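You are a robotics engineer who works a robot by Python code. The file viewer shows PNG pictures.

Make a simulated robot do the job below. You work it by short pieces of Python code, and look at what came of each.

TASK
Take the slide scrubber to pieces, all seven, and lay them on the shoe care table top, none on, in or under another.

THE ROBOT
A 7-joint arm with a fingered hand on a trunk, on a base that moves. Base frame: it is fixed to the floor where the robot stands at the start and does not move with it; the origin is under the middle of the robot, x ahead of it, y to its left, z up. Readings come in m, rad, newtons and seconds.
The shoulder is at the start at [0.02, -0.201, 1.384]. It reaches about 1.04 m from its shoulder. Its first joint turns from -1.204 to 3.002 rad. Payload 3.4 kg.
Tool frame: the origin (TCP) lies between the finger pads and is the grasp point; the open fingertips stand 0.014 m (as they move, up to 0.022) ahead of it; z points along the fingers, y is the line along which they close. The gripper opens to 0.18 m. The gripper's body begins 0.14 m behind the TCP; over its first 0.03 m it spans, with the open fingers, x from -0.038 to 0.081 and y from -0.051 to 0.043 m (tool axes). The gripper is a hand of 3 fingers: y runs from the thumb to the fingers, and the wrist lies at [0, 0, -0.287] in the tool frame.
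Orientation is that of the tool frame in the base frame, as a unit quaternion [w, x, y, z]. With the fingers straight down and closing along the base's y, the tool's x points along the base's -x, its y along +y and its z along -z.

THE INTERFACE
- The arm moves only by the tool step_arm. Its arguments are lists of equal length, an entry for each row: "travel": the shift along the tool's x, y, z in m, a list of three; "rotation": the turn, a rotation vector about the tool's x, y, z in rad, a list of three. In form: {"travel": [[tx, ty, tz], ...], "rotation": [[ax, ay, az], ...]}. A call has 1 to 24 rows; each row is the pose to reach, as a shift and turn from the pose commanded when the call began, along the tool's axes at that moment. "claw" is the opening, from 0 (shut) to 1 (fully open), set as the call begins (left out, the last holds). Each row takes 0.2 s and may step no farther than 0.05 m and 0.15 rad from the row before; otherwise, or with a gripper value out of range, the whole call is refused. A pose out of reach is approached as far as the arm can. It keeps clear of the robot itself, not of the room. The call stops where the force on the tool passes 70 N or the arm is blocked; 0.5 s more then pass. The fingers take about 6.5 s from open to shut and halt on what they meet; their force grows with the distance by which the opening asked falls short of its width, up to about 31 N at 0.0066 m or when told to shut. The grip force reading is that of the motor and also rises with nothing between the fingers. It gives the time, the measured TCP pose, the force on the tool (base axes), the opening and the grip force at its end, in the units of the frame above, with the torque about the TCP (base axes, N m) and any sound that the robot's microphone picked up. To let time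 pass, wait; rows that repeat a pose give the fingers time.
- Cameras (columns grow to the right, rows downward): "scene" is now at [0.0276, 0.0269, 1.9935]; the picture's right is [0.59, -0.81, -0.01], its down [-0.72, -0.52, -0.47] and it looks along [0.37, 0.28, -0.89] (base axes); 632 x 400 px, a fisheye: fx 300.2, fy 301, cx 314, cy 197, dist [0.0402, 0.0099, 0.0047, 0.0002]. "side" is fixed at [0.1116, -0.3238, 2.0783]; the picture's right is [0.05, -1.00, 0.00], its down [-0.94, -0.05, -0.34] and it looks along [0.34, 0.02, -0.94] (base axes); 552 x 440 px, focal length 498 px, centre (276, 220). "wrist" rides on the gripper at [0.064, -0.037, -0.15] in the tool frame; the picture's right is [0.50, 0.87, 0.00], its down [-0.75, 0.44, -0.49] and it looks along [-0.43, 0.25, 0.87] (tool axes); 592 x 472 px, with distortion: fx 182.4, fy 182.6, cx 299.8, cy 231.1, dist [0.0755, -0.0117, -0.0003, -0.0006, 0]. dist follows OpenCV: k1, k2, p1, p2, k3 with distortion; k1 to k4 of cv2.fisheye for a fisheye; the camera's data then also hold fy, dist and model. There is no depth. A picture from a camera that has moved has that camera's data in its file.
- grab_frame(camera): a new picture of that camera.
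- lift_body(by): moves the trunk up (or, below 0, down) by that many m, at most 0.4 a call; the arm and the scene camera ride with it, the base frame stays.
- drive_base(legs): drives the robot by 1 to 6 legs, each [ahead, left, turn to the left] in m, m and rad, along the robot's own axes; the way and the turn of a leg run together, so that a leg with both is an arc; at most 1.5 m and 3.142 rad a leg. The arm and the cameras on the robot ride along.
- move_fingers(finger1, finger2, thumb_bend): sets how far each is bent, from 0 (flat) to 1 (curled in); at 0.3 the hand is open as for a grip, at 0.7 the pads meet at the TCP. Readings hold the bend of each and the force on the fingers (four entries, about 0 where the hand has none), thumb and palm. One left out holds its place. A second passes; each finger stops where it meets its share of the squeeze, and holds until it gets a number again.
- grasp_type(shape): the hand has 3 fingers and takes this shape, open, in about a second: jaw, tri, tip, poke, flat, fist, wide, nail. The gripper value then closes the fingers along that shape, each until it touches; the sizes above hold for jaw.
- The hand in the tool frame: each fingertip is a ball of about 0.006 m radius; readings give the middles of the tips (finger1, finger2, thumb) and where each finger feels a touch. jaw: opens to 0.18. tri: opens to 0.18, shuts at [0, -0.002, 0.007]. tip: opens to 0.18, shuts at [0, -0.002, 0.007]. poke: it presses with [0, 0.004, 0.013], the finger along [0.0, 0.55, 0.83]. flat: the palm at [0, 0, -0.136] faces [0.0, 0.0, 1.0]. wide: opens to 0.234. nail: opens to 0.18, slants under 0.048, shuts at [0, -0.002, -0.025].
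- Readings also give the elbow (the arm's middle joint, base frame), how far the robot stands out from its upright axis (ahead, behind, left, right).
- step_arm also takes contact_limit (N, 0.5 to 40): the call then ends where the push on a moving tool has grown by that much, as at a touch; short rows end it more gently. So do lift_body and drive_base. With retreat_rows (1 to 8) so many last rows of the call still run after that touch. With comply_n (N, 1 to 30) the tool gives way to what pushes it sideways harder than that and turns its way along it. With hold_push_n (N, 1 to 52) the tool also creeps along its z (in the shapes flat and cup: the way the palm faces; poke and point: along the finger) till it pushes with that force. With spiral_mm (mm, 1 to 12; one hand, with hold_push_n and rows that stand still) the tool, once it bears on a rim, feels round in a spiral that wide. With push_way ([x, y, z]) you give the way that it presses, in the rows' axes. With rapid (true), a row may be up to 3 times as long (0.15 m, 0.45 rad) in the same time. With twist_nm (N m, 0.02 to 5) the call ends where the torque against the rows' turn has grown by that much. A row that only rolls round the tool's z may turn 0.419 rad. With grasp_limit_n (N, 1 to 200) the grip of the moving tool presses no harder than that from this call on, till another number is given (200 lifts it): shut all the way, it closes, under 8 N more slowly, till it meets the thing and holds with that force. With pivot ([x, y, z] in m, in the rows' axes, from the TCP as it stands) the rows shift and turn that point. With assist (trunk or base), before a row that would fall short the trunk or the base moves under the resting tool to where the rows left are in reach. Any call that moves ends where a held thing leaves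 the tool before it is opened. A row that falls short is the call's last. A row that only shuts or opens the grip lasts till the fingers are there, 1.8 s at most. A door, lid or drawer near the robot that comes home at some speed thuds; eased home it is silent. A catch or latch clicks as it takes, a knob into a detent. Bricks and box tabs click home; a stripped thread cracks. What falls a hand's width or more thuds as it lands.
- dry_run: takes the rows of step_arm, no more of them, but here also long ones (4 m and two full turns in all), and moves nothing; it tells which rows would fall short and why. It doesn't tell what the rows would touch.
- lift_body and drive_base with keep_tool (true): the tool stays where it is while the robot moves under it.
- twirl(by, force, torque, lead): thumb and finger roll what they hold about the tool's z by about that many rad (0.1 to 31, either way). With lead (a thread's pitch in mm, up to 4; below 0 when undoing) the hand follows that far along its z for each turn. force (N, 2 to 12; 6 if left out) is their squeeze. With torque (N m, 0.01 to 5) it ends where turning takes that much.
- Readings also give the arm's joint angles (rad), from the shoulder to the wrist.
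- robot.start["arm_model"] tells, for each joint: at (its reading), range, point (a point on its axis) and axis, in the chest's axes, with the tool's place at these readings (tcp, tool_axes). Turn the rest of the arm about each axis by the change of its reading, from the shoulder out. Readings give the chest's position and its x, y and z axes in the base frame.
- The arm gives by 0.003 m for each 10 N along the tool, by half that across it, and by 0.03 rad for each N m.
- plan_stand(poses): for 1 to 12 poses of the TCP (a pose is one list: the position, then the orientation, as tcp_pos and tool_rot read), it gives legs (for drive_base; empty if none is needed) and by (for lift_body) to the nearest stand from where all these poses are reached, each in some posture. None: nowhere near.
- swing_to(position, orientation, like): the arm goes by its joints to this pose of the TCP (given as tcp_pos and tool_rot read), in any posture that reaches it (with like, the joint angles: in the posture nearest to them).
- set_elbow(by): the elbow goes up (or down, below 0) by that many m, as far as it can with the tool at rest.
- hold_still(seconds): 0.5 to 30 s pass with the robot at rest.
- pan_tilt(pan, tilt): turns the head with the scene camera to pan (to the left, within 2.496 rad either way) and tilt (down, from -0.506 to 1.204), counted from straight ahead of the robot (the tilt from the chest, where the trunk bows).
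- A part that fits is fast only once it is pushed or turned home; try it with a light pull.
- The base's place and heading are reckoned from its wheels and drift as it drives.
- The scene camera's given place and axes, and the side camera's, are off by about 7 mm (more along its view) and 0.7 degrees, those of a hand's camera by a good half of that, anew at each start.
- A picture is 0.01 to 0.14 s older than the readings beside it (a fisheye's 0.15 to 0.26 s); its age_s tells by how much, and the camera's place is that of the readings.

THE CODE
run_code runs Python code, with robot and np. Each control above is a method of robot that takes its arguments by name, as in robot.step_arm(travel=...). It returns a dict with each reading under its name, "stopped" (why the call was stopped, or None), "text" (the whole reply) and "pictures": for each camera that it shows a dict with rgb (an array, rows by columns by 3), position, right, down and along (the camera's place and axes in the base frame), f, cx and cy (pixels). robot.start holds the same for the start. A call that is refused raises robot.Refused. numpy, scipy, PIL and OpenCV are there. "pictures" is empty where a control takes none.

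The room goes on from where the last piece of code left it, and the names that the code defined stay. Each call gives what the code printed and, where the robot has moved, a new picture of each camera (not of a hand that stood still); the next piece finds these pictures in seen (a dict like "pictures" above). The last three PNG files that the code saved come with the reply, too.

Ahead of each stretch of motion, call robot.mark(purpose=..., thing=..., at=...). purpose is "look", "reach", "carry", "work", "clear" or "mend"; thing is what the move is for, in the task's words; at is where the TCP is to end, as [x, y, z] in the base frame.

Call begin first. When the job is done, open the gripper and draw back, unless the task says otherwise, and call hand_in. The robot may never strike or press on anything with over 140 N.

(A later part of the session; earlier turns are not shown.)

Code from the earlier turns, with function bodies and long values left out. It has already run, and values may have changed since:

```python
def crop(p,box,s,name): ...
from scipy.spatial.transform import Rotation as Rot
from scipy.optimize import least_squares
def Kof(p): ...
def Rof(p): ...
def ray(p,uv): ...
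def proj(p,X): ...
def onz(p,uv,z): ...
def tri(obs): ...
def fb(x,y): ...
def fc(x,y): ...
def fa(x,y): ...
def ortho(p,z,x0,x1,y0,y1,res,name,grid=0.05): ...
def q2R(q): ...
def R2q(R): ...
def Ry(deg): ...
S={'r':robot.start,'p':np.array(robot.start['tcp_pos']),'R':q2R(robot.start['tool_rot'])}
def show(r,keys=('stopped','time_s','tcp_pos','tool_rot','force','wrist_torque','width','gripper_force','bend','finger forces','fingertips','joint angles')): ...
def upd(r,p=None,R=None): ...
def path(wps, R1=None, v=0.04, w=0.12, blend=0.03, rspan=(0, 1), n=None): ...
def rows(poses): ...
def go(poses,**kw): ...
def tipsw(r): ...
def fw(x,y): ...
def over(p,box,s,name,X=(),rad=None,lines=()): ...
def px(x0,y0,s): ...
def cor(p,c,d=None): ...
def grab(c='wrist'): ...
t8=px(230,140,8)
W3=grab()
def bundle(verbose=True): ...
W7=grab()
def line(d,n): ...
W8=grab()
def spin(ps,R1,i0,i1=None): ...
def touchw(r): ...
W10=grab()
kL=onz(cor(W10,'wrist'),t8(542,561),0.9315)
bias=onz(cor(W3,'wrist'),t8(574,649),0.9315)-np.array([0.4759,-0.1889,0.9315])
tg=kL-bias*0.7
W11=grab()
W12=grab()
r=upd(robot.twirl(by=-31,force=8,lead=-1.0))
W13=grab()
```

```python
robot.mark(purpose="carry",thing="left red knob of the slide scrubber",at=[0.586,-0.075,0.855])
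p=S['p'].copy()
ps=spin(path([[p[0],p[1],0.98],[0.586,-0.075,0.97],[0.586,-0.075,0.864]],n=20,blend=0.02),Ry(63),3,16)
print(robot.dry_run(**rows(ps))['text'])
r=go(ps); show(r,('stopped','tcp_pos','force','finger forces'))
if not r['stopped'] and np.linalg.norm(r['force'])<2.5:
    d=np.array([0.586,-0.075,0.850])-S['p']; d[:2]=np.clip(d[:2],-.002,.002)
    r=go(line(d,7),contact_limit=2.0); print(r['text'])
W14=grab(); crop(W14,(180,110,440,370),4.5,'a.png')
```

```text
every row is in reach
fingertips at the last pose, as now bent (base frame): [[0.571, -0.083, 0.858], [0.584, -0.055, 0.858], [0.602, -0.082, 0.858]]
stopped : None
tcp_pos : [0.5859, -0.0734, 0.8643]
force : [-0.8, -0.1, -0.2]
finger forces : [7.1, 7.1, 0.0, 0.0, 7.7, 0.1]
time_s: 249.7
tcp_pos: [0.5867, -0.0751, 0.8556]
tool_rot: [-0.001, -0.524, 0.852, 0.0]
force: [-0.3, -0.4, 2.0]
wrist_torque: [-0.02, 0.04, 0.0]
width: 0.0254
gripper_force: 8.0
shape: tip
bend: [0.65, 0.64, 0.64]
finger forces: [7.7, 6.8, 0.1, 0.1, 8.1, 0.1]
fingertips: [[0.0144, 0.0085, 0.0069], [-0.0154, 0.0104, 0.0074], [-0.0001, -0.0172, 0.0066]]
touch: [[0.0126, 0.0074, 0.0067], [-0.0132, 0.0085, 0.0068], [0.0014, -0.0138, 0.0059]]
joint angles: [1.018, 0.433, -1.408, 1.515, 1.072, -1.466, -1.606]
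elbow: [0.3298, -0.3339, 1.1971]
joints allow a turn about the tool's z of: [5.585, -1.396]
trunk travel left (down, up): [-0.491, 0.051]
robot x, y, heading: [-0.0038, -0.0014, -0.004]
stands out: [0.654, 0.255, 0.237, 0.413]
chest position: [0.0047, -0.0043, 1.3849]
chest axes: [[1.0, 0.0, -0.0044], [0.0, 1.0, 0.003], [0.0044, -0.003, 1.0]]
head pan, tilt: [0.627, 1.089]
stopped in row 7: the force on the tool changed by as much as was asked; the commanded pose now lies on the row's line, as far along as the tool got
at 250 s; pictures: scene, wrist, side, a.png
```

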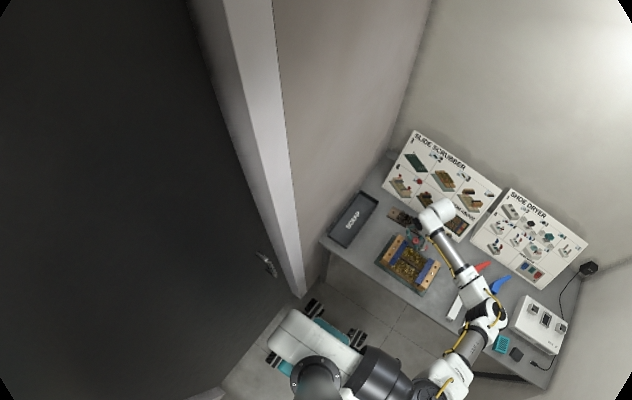

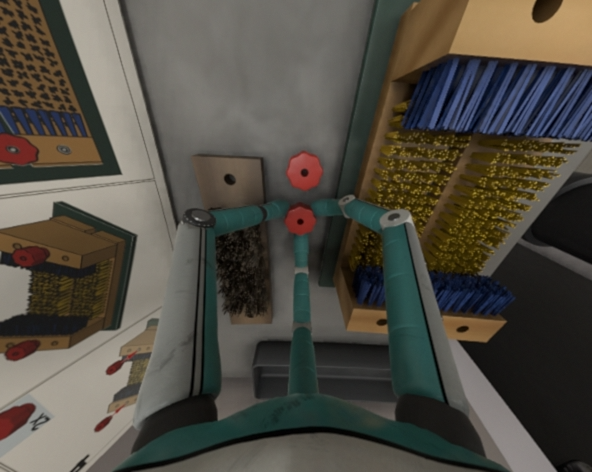

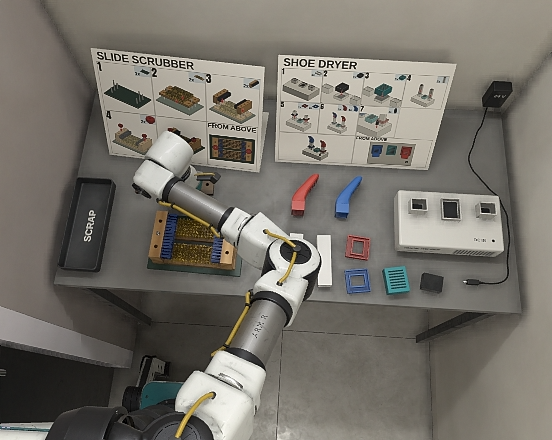

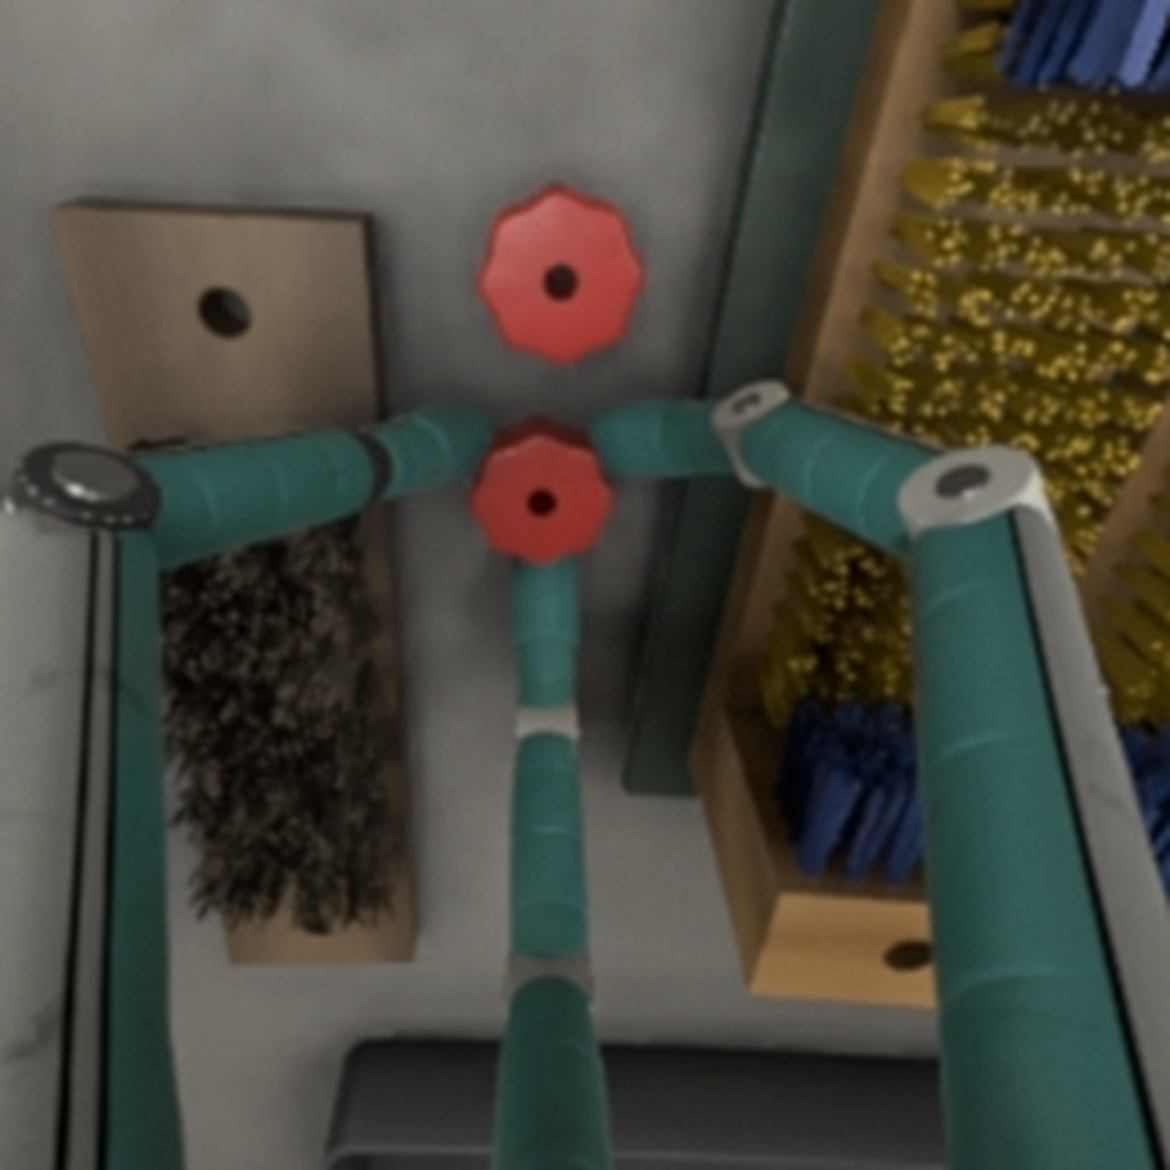

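```python
C=np.array([0.4798,-0.0992,0]); th=np.radians(-2.3); ex=np.array([np.cos(th),np.sin(th),0]); ey=np.array([-np.sin(th),np.cos(th),0]); ez=np.array([0,0,1.])
def L(a,b,z): return C+a*ex+b*ey+z*ez
def boxl(a0,a1,b0,b1,z0,z1,F=None):
    F=F or L
    ring=lambda z:[F(a0,b0,z),F(a1,b0,z),F(a1,b1,z),F(a0,b1,z),F(a0,b0,z)]
    return [ring(z0),ring(z1)]+[[F(a,b,z0),F(a,b,z1)] for a in(a0,a1) for b in (b0,b1)]
M=[]
for s in(1,-1):
    M+=boxl(-.061,.061,s*.074,s*.102,.857,.9125)+boxl(-.056,.056,s*.047,s*.074,.886,.908)
over(cor(W8,'wrist'),(200,230,400,400),6,'a.png',lines=M)
over(cor(W14,'wrist'),(320,0,592,350),3.6,'b.png',lines=M)
over(cor(W11,'wrist'),(50,0,360,270),4.2,'c.png',lines=M)
```

```text
at 250 s; pictures: a.png, b.png, c.png
```

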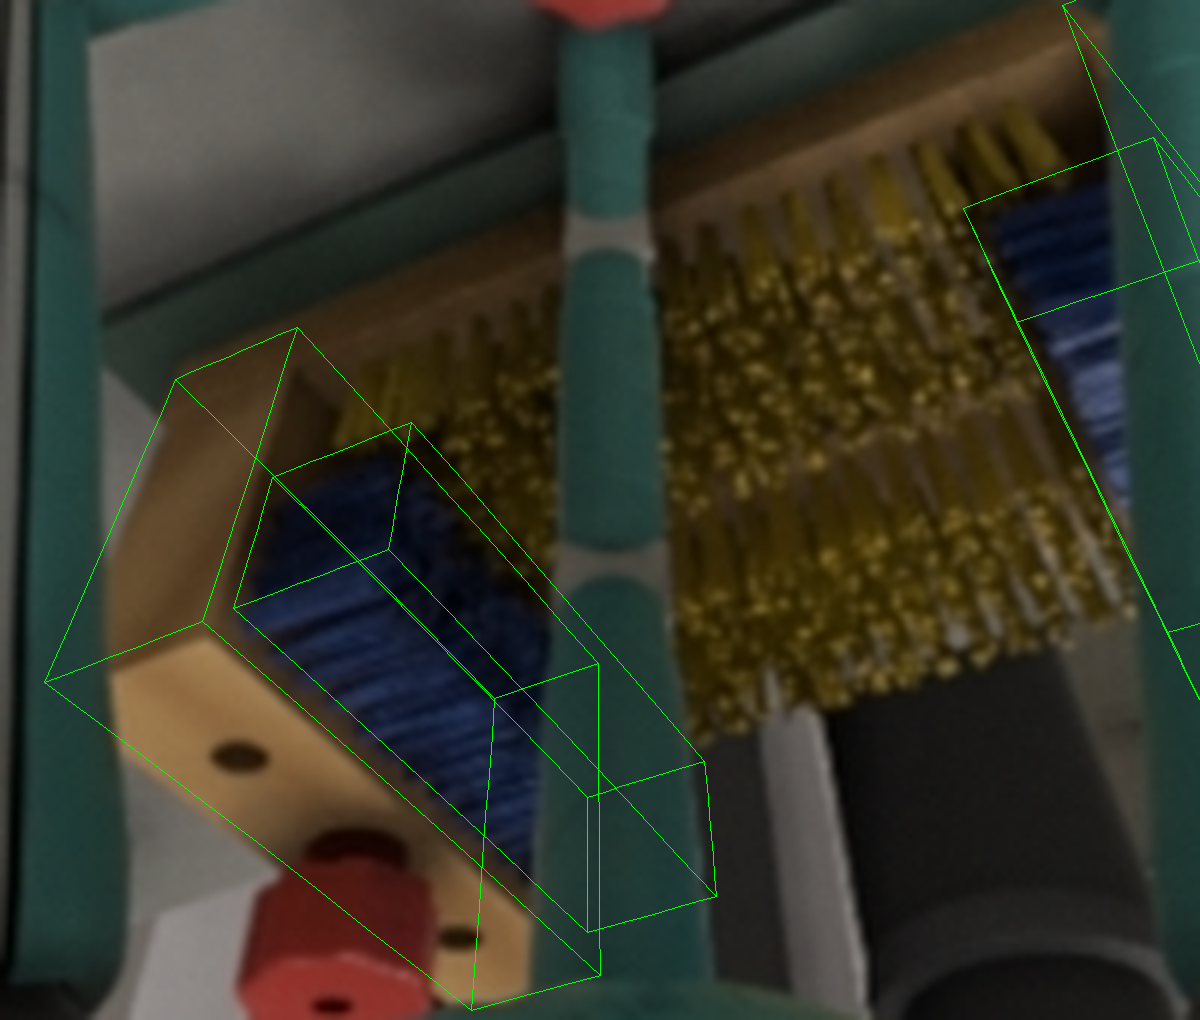

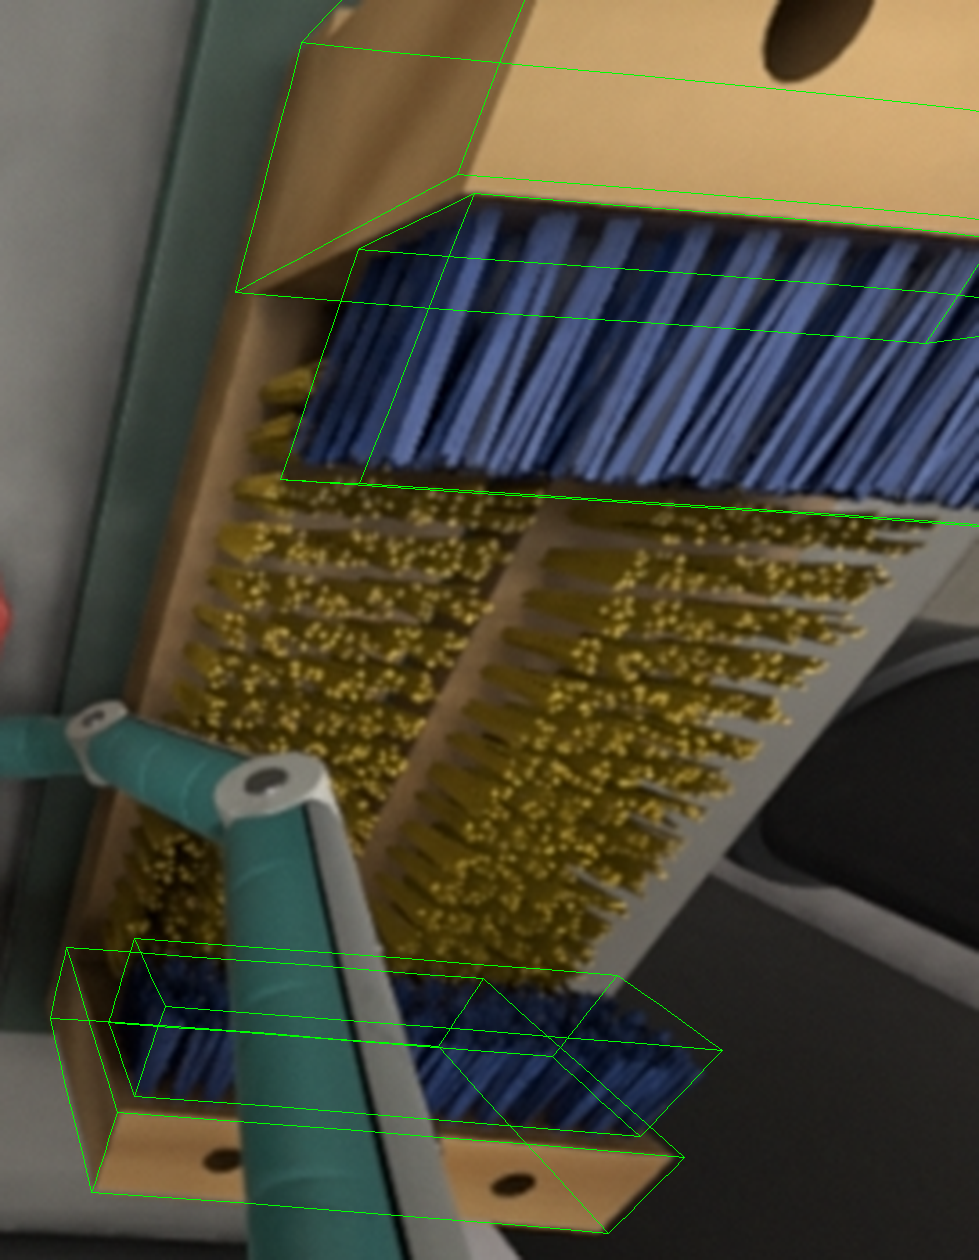

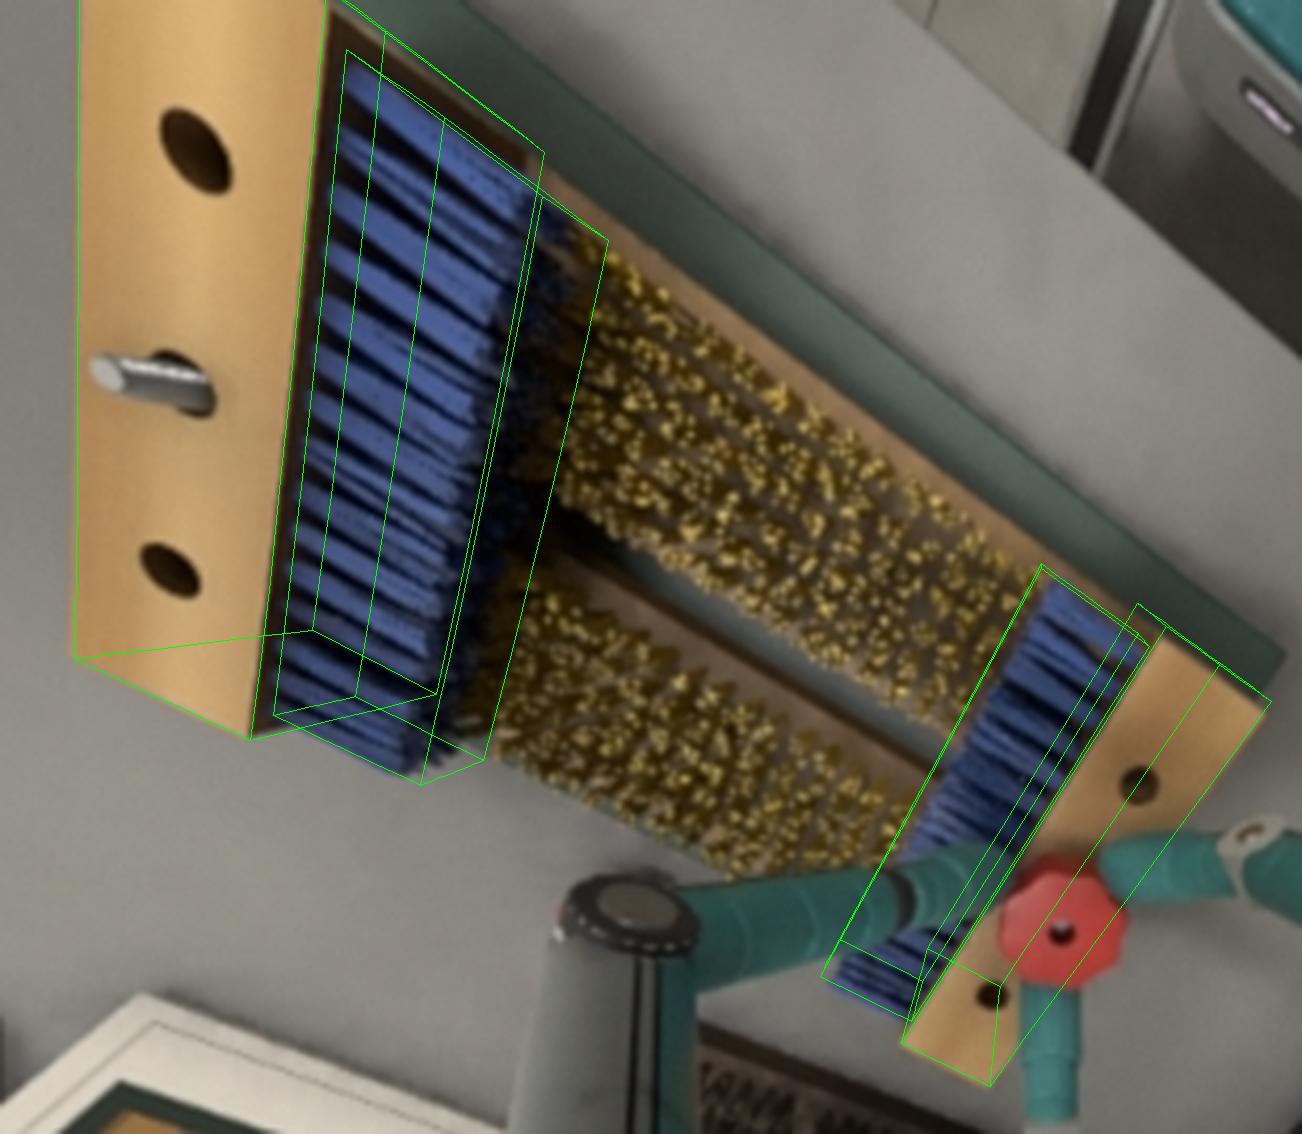

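```python
robot.mark(purpose="clear",thing="left red knob of the slide scrubber",at=[0.587,-0.075,0.93])
r=go([(S['p'],S['R'])],claw=0.19); show(r,('stopped','width','finger forces','force','touch'))
if r['gripper_force']<1 and r['width']>0.032:
    g=L(0,0.086,0.904)
    robot.mark(purpose="reach",thing="left side brush of the slide scrubber",at=g.tolist())
    p=S['p'].copy()
    ps=spin(path([[p[0],p[1],0.975],[g[0],g[1],0.975],[g[0],g[1],0.94]],n=16,blend=0.03),Ry(-2.3),5,15)
    r=go(ps,claw=0.52); print(r['text'])
    W15=grab()
    over(cor(W15,'wrist'),(210,120,390,290),7,'a.png',[t*[1,1,0]+[0,0,.897] for t in tipsw(r)],0.006,lines=M)
```

```text
stopped : None
width : 0.0341
finger forces : [0.1, 0.0, 0.0, 0.1, 0.1, 0.0]
force : [-0.9, -0.8, 0.9]
time_s: 254.4
tcp_pos: [0.4862, -0.0138, 0.9411]
tool_rot: [-0.001, 0.022, 1.0, -0.002]
force: [0.1, -0.4, 0.6]
wrist_torque: [0.02, 0.04, 0.0]
width: 0.0939
gripper_force: 0.1
shape: tip
bend: [0.49, 0.49, 0.49]
finger forces: [0.1, 0.0, 0.0, 0.0, 0.1, 0.1]
fingertips: [[0.0462, 0.0268, 0.0072], [-0.0455, 0.0263, 0.0067], [0.0006, -0.0542, 0.007]]
joint angles: [0.972, 0.443, -1.311, 1.939, 1.056, -1.74, -0.148]
elbow: [0.3221, -0.337, 1.1858]
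joints allow a turn about the tool's z of: [3.316, -2.967]
trunk travel left (down, up): [-0.491, 0.051]
robot x, y, heading: [-0.0038, -0.0014, -0.004]
stands out: [0.564, 0.255, 0.237, 0.412]
chest position: [0.0046, -0.0048, 1.3847]
chest axes: [[1.0, 0.0, -0.0044], [0.0, 1.0, 0.0029], [0.0044, -0.0029, 1.0]]
head pan, tilt: [0.627, 1.089]
at 254 s; pictures: scene, wrist, side, a.png
```

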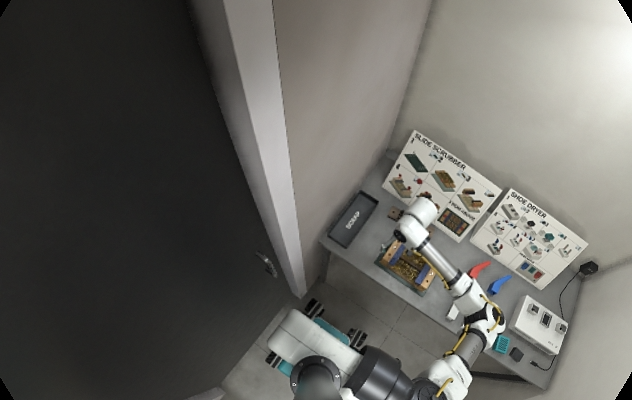

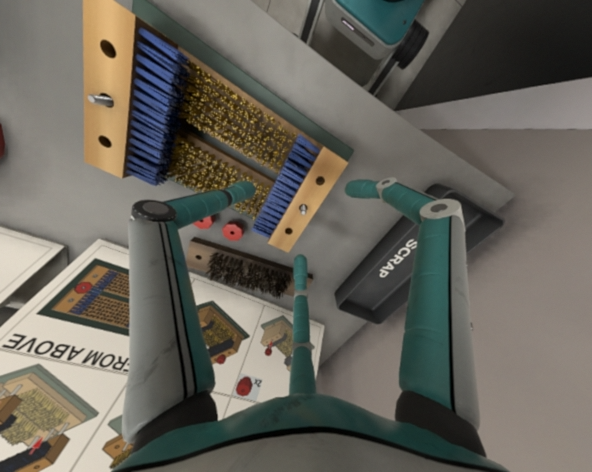

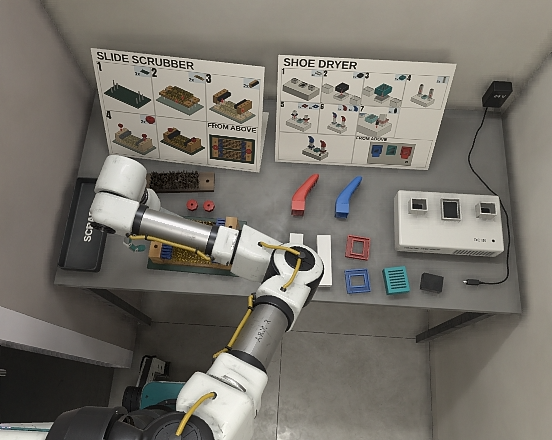

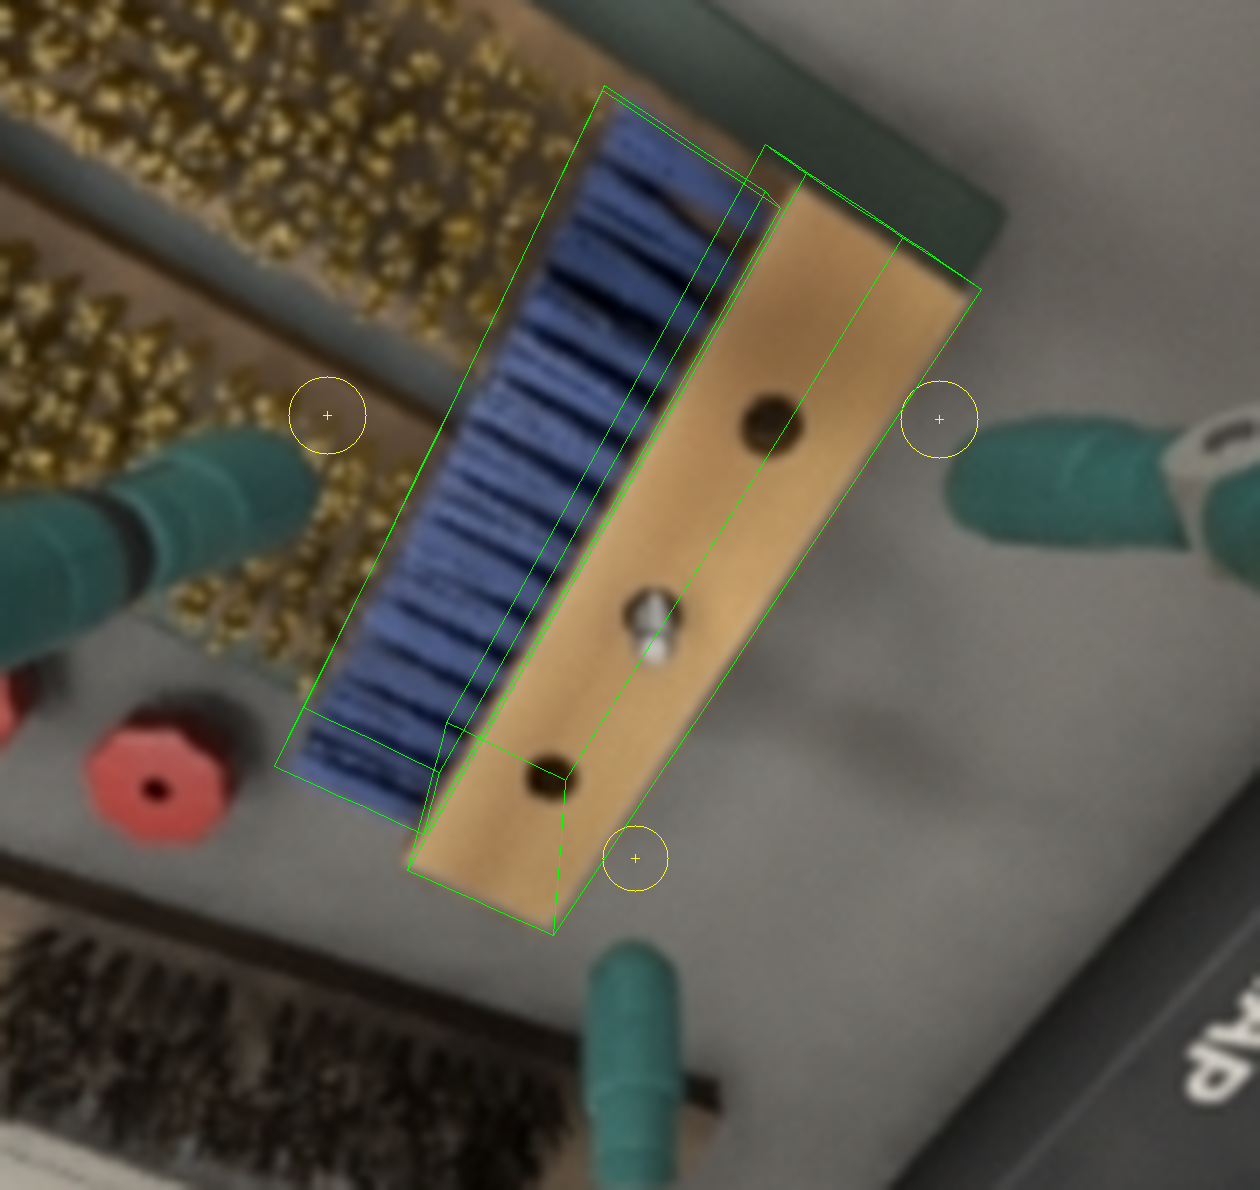

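```python
r=go(path([[0.4838,-0.0135,0.904]],Ry(-2.3),v=0.014),contact_limit=5)
show(r,('stopped','tcp_pos','force','finger forces'))
if not r['stopped'] and max(r['finger forces'])<1:
    r=go([(S['p'],S['R'])],claw=0.0,grasp_limit_n=14); print(r['text']); print(touchw(r))
W16=grab(); over(cor(W16,'wrist'),(210,120,390,290),7,'a.png',lines=M)
```

```text
stopped : None
tcp_pos : [0.4817, -0.0134, 0.9053]
force : [0.3, -0.5, 0.4]
finger forces : [0.0, 0.0, 0.1, 0.0, 0.0, 0.1]
time_s: 259.4
tcp_pos: [0.4824, -0.0132, 0.904]
tool_rot: [-0.001, 0.02, 1.0, -0.001]
force: [0.0, 2.2, -0.4]
mean force: [-0.27, 1.1, -0.14]
wrist_torque: [0.05, 0.01, 0.02]
width: 0.055
gripper_force: 14.1
shape: tip
bend: [0.64, 0.63, 0.55]
finger forces: [10.0, 8.5, 0.1, 0.0, 16.5, 0.0]
fingertips: [[0.0146, 0.0176, 0.0054], [-0.0177, 0.0179, 0.0054], [0.0002, -0.0405, 0.0079]]
touch: [[0.0138, 0.0147, 0.0049], [-0.0178, 0.0142, 0.0044], [-0.0006, -0.0366, 0.0073]]
joint angles: [0.929, 0.442, -1.347, 1.899, 0.997, -1.679, -0.171]
elbow: [0.3129, -0.3372, 1.1731]
joints allow a turn about the tool's z of: [3.491, -2.967]
trunk travel left (down, up): [-0.491, 0.051]
robot x, y, heading: [-0.0038, -0.0014, -0.004]
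stands out: [0.55, 0.255, 0.237, 0.409]
chest position: [0.0056, -0.0028, 1.3842]
chest axes: [[1.0, 0.0, -0.0044], [0.0, 1.0, 0.0024], [0.0044, -0.0024, 1.0]]
head pan, tilt: [0.627, 1.089]
[array([0.4692, 0.002 , 0.8991]), array([0.5007, 0.0003, 0.8995]), array([ 0.4815, -0.0498,  0.8968])]
at 259 s; pictures: scene, wrist, side, a.png
```

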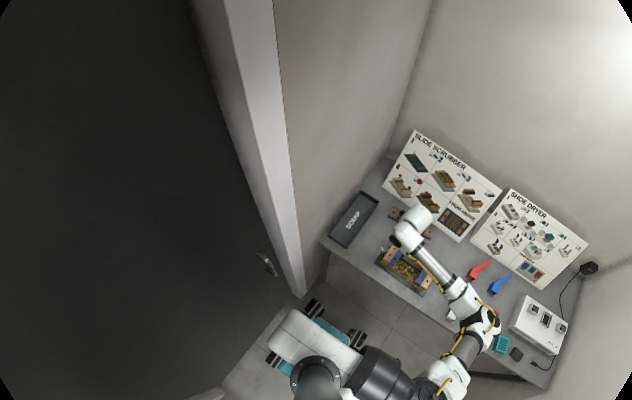

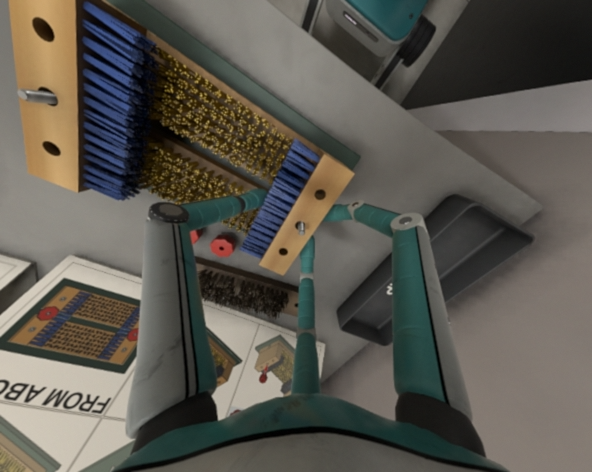

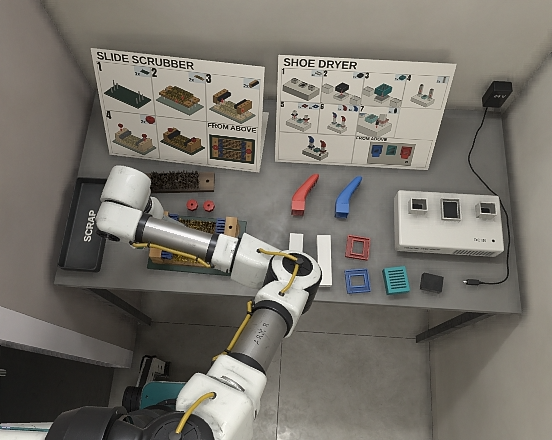

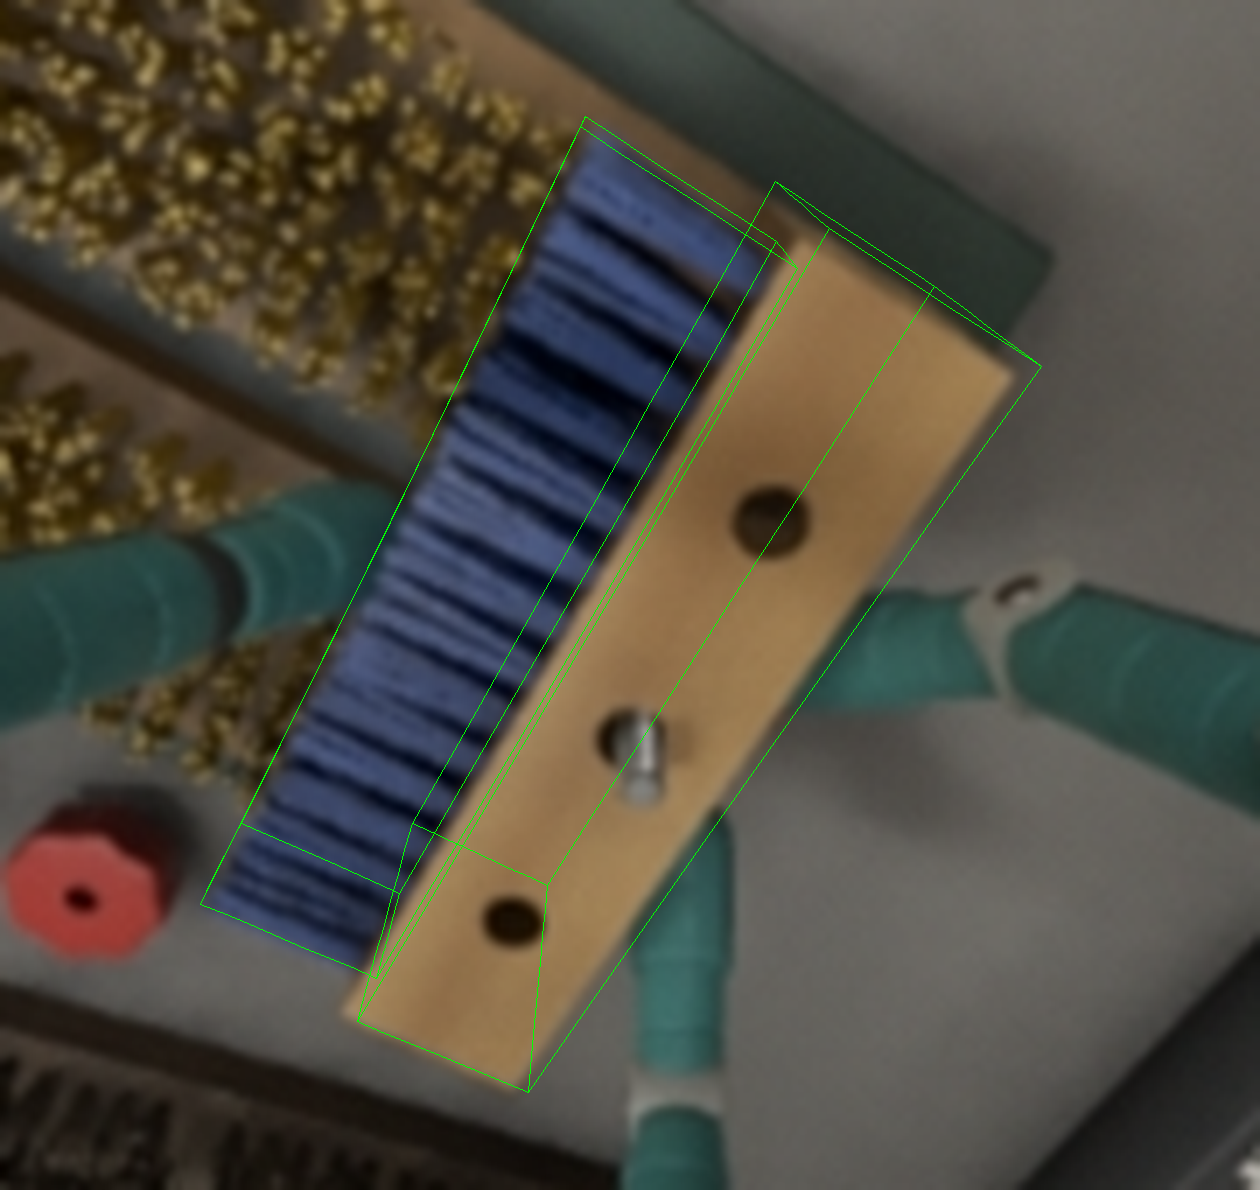

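```python
robot.mark(purpose="work",thing="left side brush of the slide scrubber",at=[0.483,-0.012,0.99])
p=S['p'].copy(); PG1=p.copy()
ps=[(p+[0.0003,0.0015,0.003],S['R'])]+[(p+[0.0003,0.0015,z],S['R']) for z in np.linspace(0.01,0.088,8)]
r=go(ps,contact_limit=8); print(r['text'])
W17=grab(); crop(W17,(190,100,410,310),5.5,'a.png'); crop(grab('scene'),(360,190,470,300),9,'b.png')
```

```text
time_s: 263.5
tcp_pos: [0.483, -0.0124, 0.9915]
tool_rot: [0.0, 0.02, 1.0, 0.0]
force: [0.6, -0.4, -1.5]
wrist_torque: [-0.01, -0.01, 0.01]
width: 0.0553
gripper_force: 14.1
shape: tip
bend: [0.64, 0.64, 0.54]
finger forces: [9.8, 8.0, 0.1, 0.0, 17.8, 0.0]
fingertips: [[0.0129, 0.017, 0.0049], [-0.0152, 0.0155, 0.0034], [0.0001, -0.0409, 0.0069]]
touch: [[0.0135, 0.0132, 0.0055], [-0.0145, 0.0125, 0.0037], [-0.0008, -0.0381, 0.0069]]
joint angles: [1.079, 0.461, -1.312, 2.004, 1.173, -1.772, -0.086]
elbow: [0.3383, -0.3444, 1.2231]
joints allow a turn about the tool's z of: [3.142, -2.967]
trunk travel left (down, up): [-0.491, 0.051]
robot x, y, heading: [-0.0038, -0.0014, -0.004]
stands out: [0.55, 0.255, 0.237, 0.419]
chest position: [0.0043, -0.0053, 1.3848]
chest axes: [[1.0, 0.0, -0.0045], [0.0, 1.0, 0.0029], [0.0045, -0.0029, 1.0]]
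head pan, tilt: [0.627, 1.089]
at 263 s; pictures: scene, wrist, side, a.png, b.png
```

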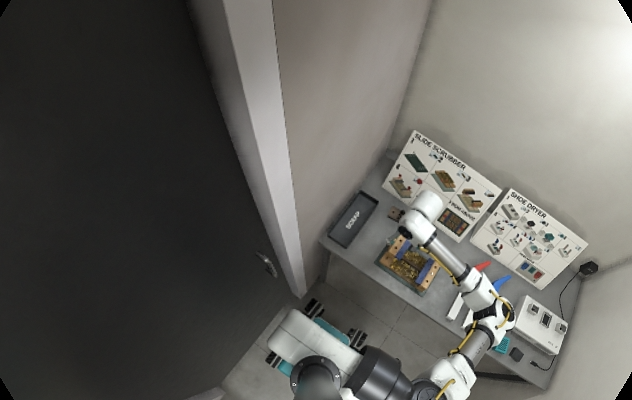

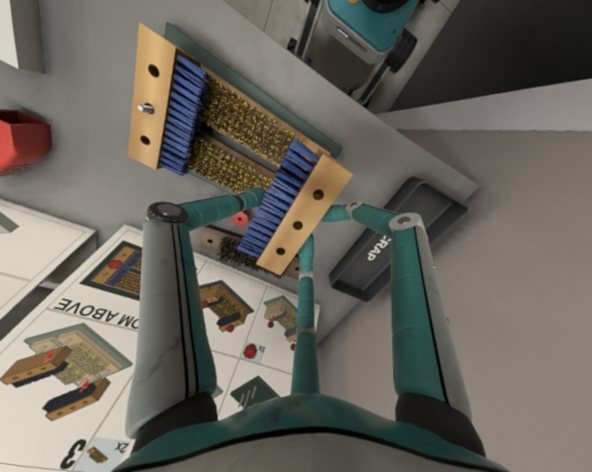

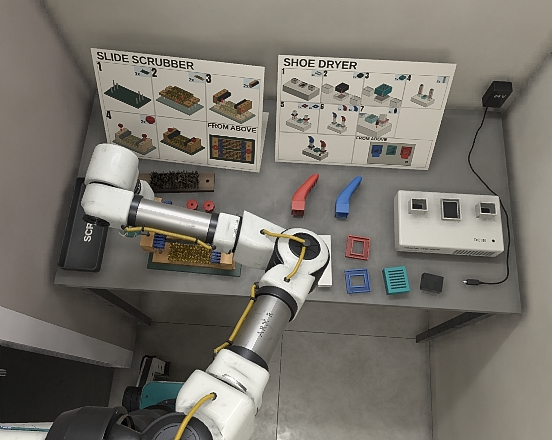

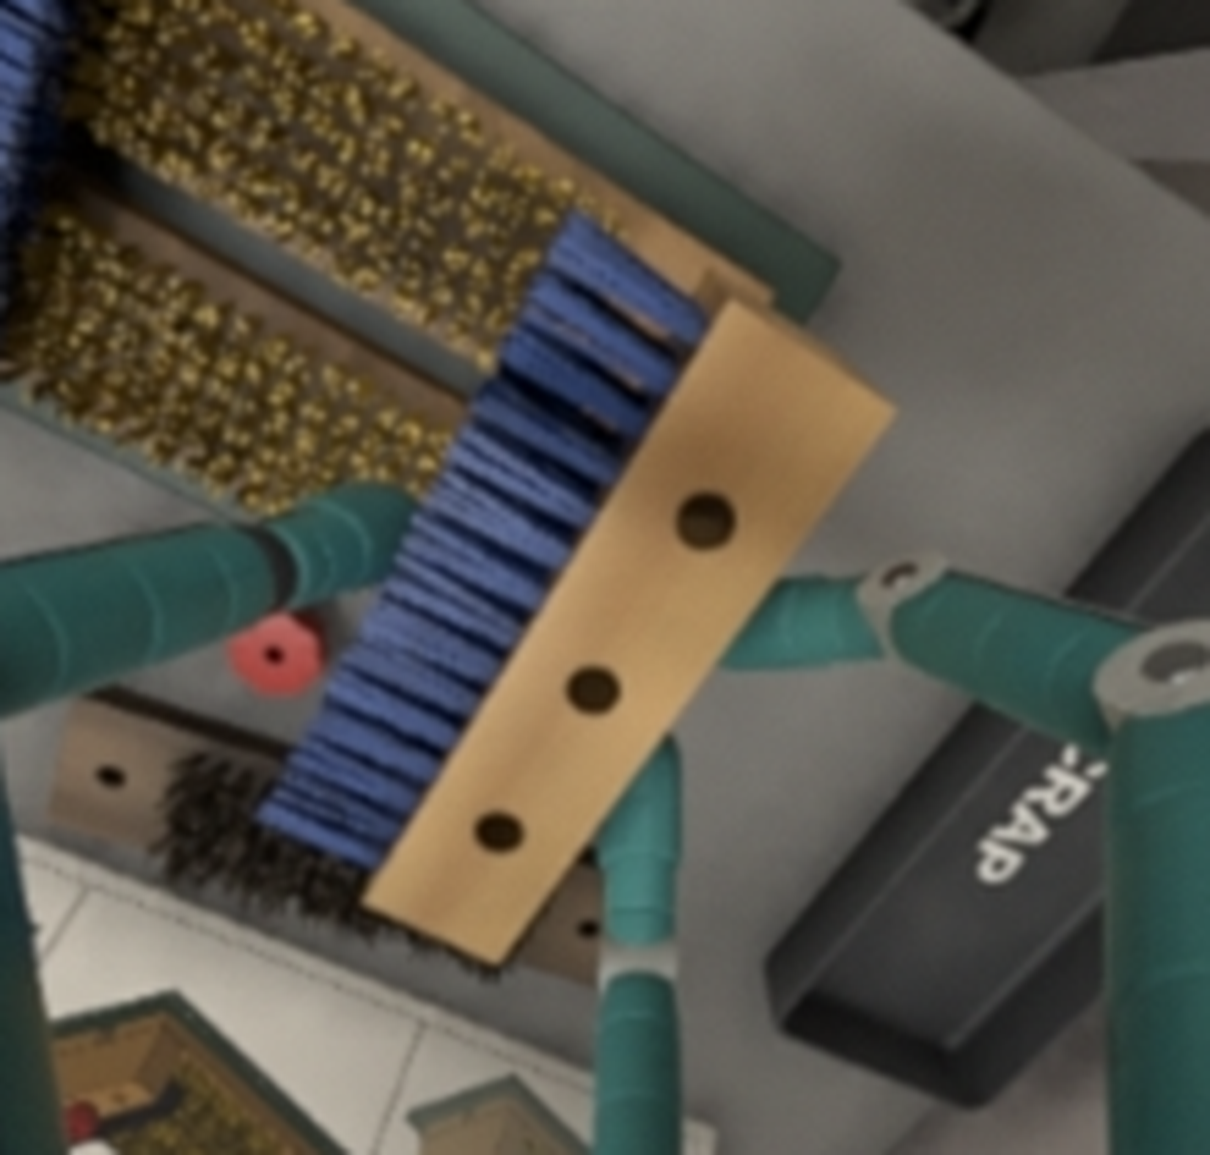

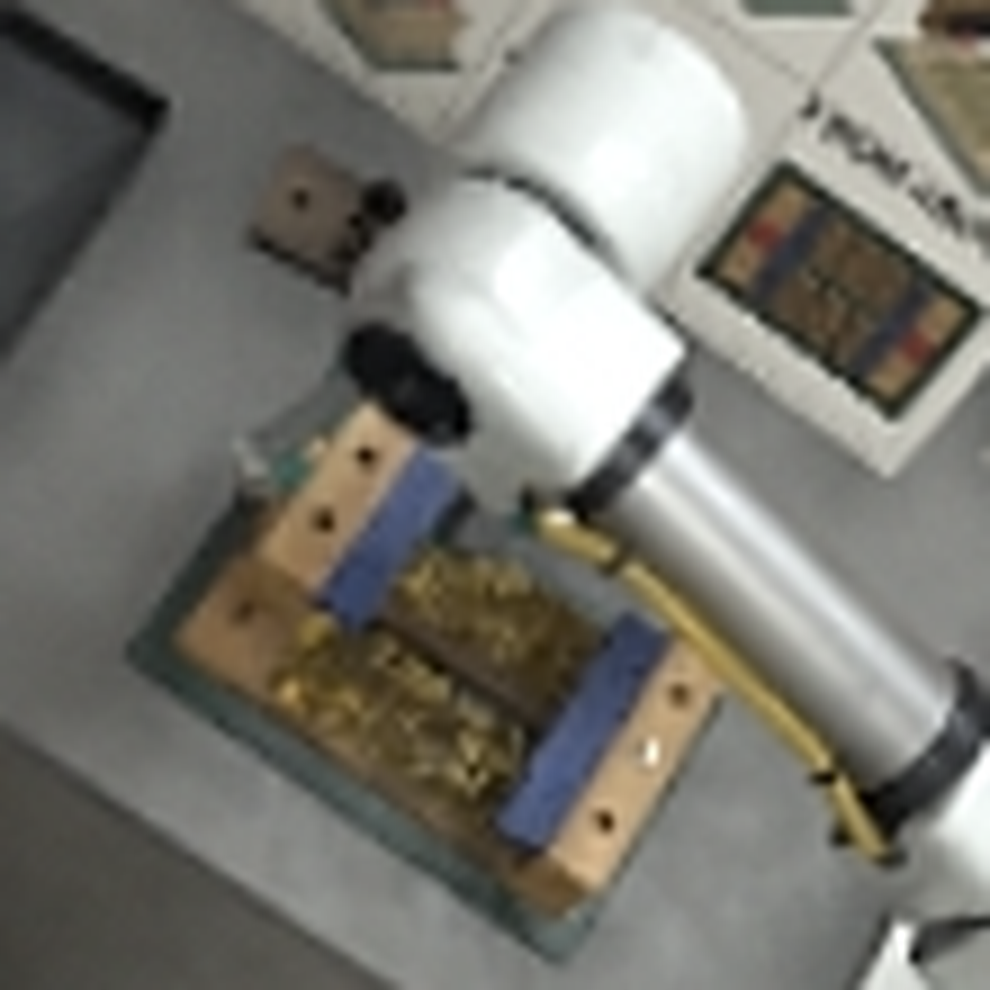

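```python
def pnp(p,obj,uv,t0,R0=None):
    c=cor(p,'wrist'); obj=np.array(obj,float); uv=np.array(uv)
    f=lambda x:(proj(c,Rot.from_rotvec(x[3:]).apply(obj)+x[:3])-uv).ravel()
    s=least_squares(f,np.r_[t0,np.zeros(3) if R0 is None else R0.as_rotvec()])
    return s.x[:3],Rot.from_rotvec(s.x[3:]),np.abs(s.fun).max()
f55=px(190,100,5.5); f7=px(210,120,7)
obj=[(-.06,-.0135,0),(-.06,.0135,0),(.06,.0135,0),(.06,-.0135,0),(-.033,0,0),(0,0,0),(.033,0,0)]
t,Rb,e=pnp(W16,obj,[f7(*u) for u in [(808,235),(1017,375),(517,1085),(341,1013),(771,522),(630,740),(513,921)]],[.483,-.012,.912]); print(t,Rb.as_euler('xyz',degrees=True),e)
t,Rb,e=pnp(W17,obj+[(-.06,-.0135,-.055)],[f55(*u) for u in [(729,299),(898,409),(497,968),(362,903),(706,521),(593,690),(498,832),(708,267)]],[.483,-.012,1.0]); print(t,t-S['p'],Rb.as_euler('xyz',degrees=True),e)
ortho(cor(W7,'wrist'),0.838,0.5,0.78,-0.40,0.0,0.0004,'a.png')
```

```text
[ 0.4838 -0.0139  0.9143] [ 1.1366  1.6299 -2.2305] 0.8723558251966779
[ 0.4852 -0.0133  1.0004] [ 0.0022 -0.0009  0.0089] [ 2.6856  0.0266 -3.2833] 0.7144190099690491
at 263 s; pictures: a.png
```

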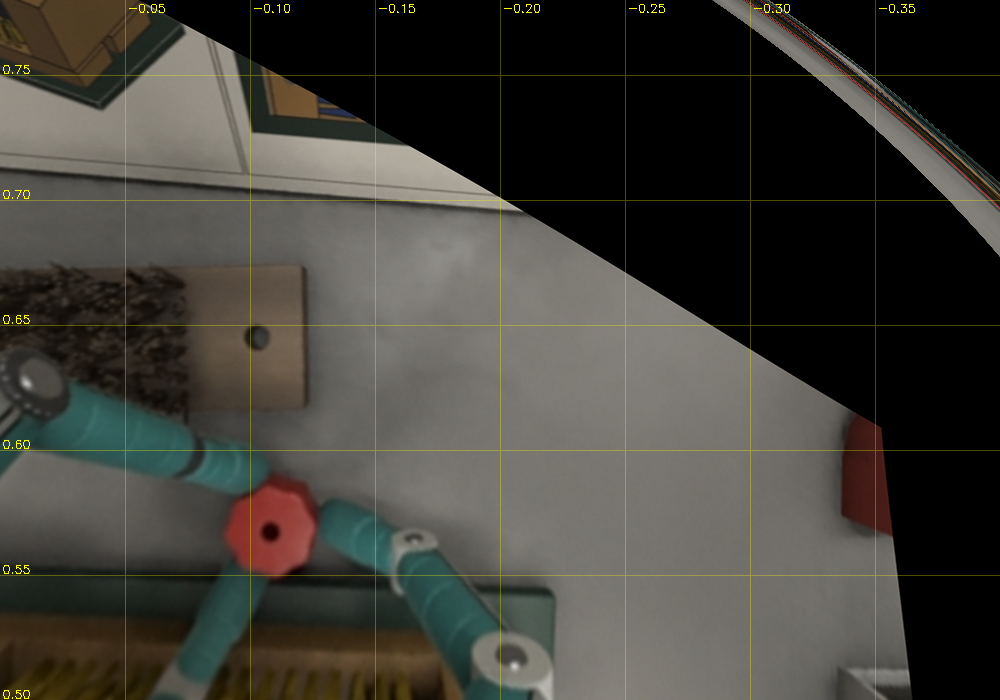

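```python
robot.mark(purpose="carry",thing="left side brush of the slide scrubber",at=[0.62,-0.172,0.884])
ps=path([[0.62,-0.172,1.0],[0.62,-0.172,0.902]],Ry(-2.0),v=0.026,blend=0.04)
print(len(ps),robot.dry_run(**rows(ps))['text'])
r=go(ps); show(r,('stopped','tcp_pos','force','finger forces'))
W18=grab(); crop(W18,(150,60,450,360),4,'a.png')
if not r['stopped'] and np.linalg.norm(r['force'])<3.5:
    d=np.array([0.62,-0.172,0.874])-S['p']; d[:2]=np.clip(d[:2],-.002,.002)
    r=go(line(d,11),contact_limit=3.0); print(r['text'])
W19=grab(); crop(W19,(150,60,450,360),4,'b.png')
```

```text
15 every row is in reach
fingertips at the last pose, as now bent (base frame): [[0.607, -0.154, 0.897], [0.635, -0.156, 0.899], [0.618, -0.212, 0.895]]
stopped : None
tcp_pos : [0.6202, -0.1701, 0.9026]
force : [0.2, 0.4, -0.7]
finger forces : [11.8, 8.3, 0.0, 0.1, 20.1, 0.0]
time_s: 269.7
tcp_pos: [0.6205, -0.1729, 0.8796]
tool_rot: [0.004, 0.015, 1.0, 0.002]
force: [0.2, 1.1, -0.7]
wrist_torque: [0.0, -0.01, 0.01]
width: 0.0554
gripper_force: 13.7
shape: tip
bend: [0.64, 0.64, 0.54]
finger forces: [11.9, 8.3, 0.0, 0.1, 20.2, 0.0]
fingertips: [[0.0134, 0.0161, 0.0049], [-0.0162, 0.0148, 0.0056], [-0.0004, -0.042, 0.0069]]
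touch: [[0.0138, 0.0114, 0.0055], [-0.0155, 0.011, 0.0056], [-0.0002, -0.0389, 0.0066]]
joint angles: [1.026, 0.564, -1.314, 1.484, 1.112, -1.477, -0.658]
elbow: [0.3184, -0.3804, 1.2137]
joints allow a turn about the tool's z of: [4.712, -2.443]
trunk travel left (down, up): [-0.492, 0.05]
robot x, y, heading: [-0.0039, -0.0014, -0.004]
stands out: [0.687, 0.255, 0.237, 0.466]
chest position: [0.004, -0.0049, 1.386]
chest axes: [[1.0, 0.0, -0.0046], [0.0, 1.0, 0.0037], [0.0046, -0.0037, 1.0]]
head pan, tilt: [0.627, 1.089]
stopped in row 11: the force on the tool changed by as much as was asked; the commanded pose now lies on the row's line, as far along as the tool got
at 270 s; pictures: scene, wrist, side, a.png, b.png
```

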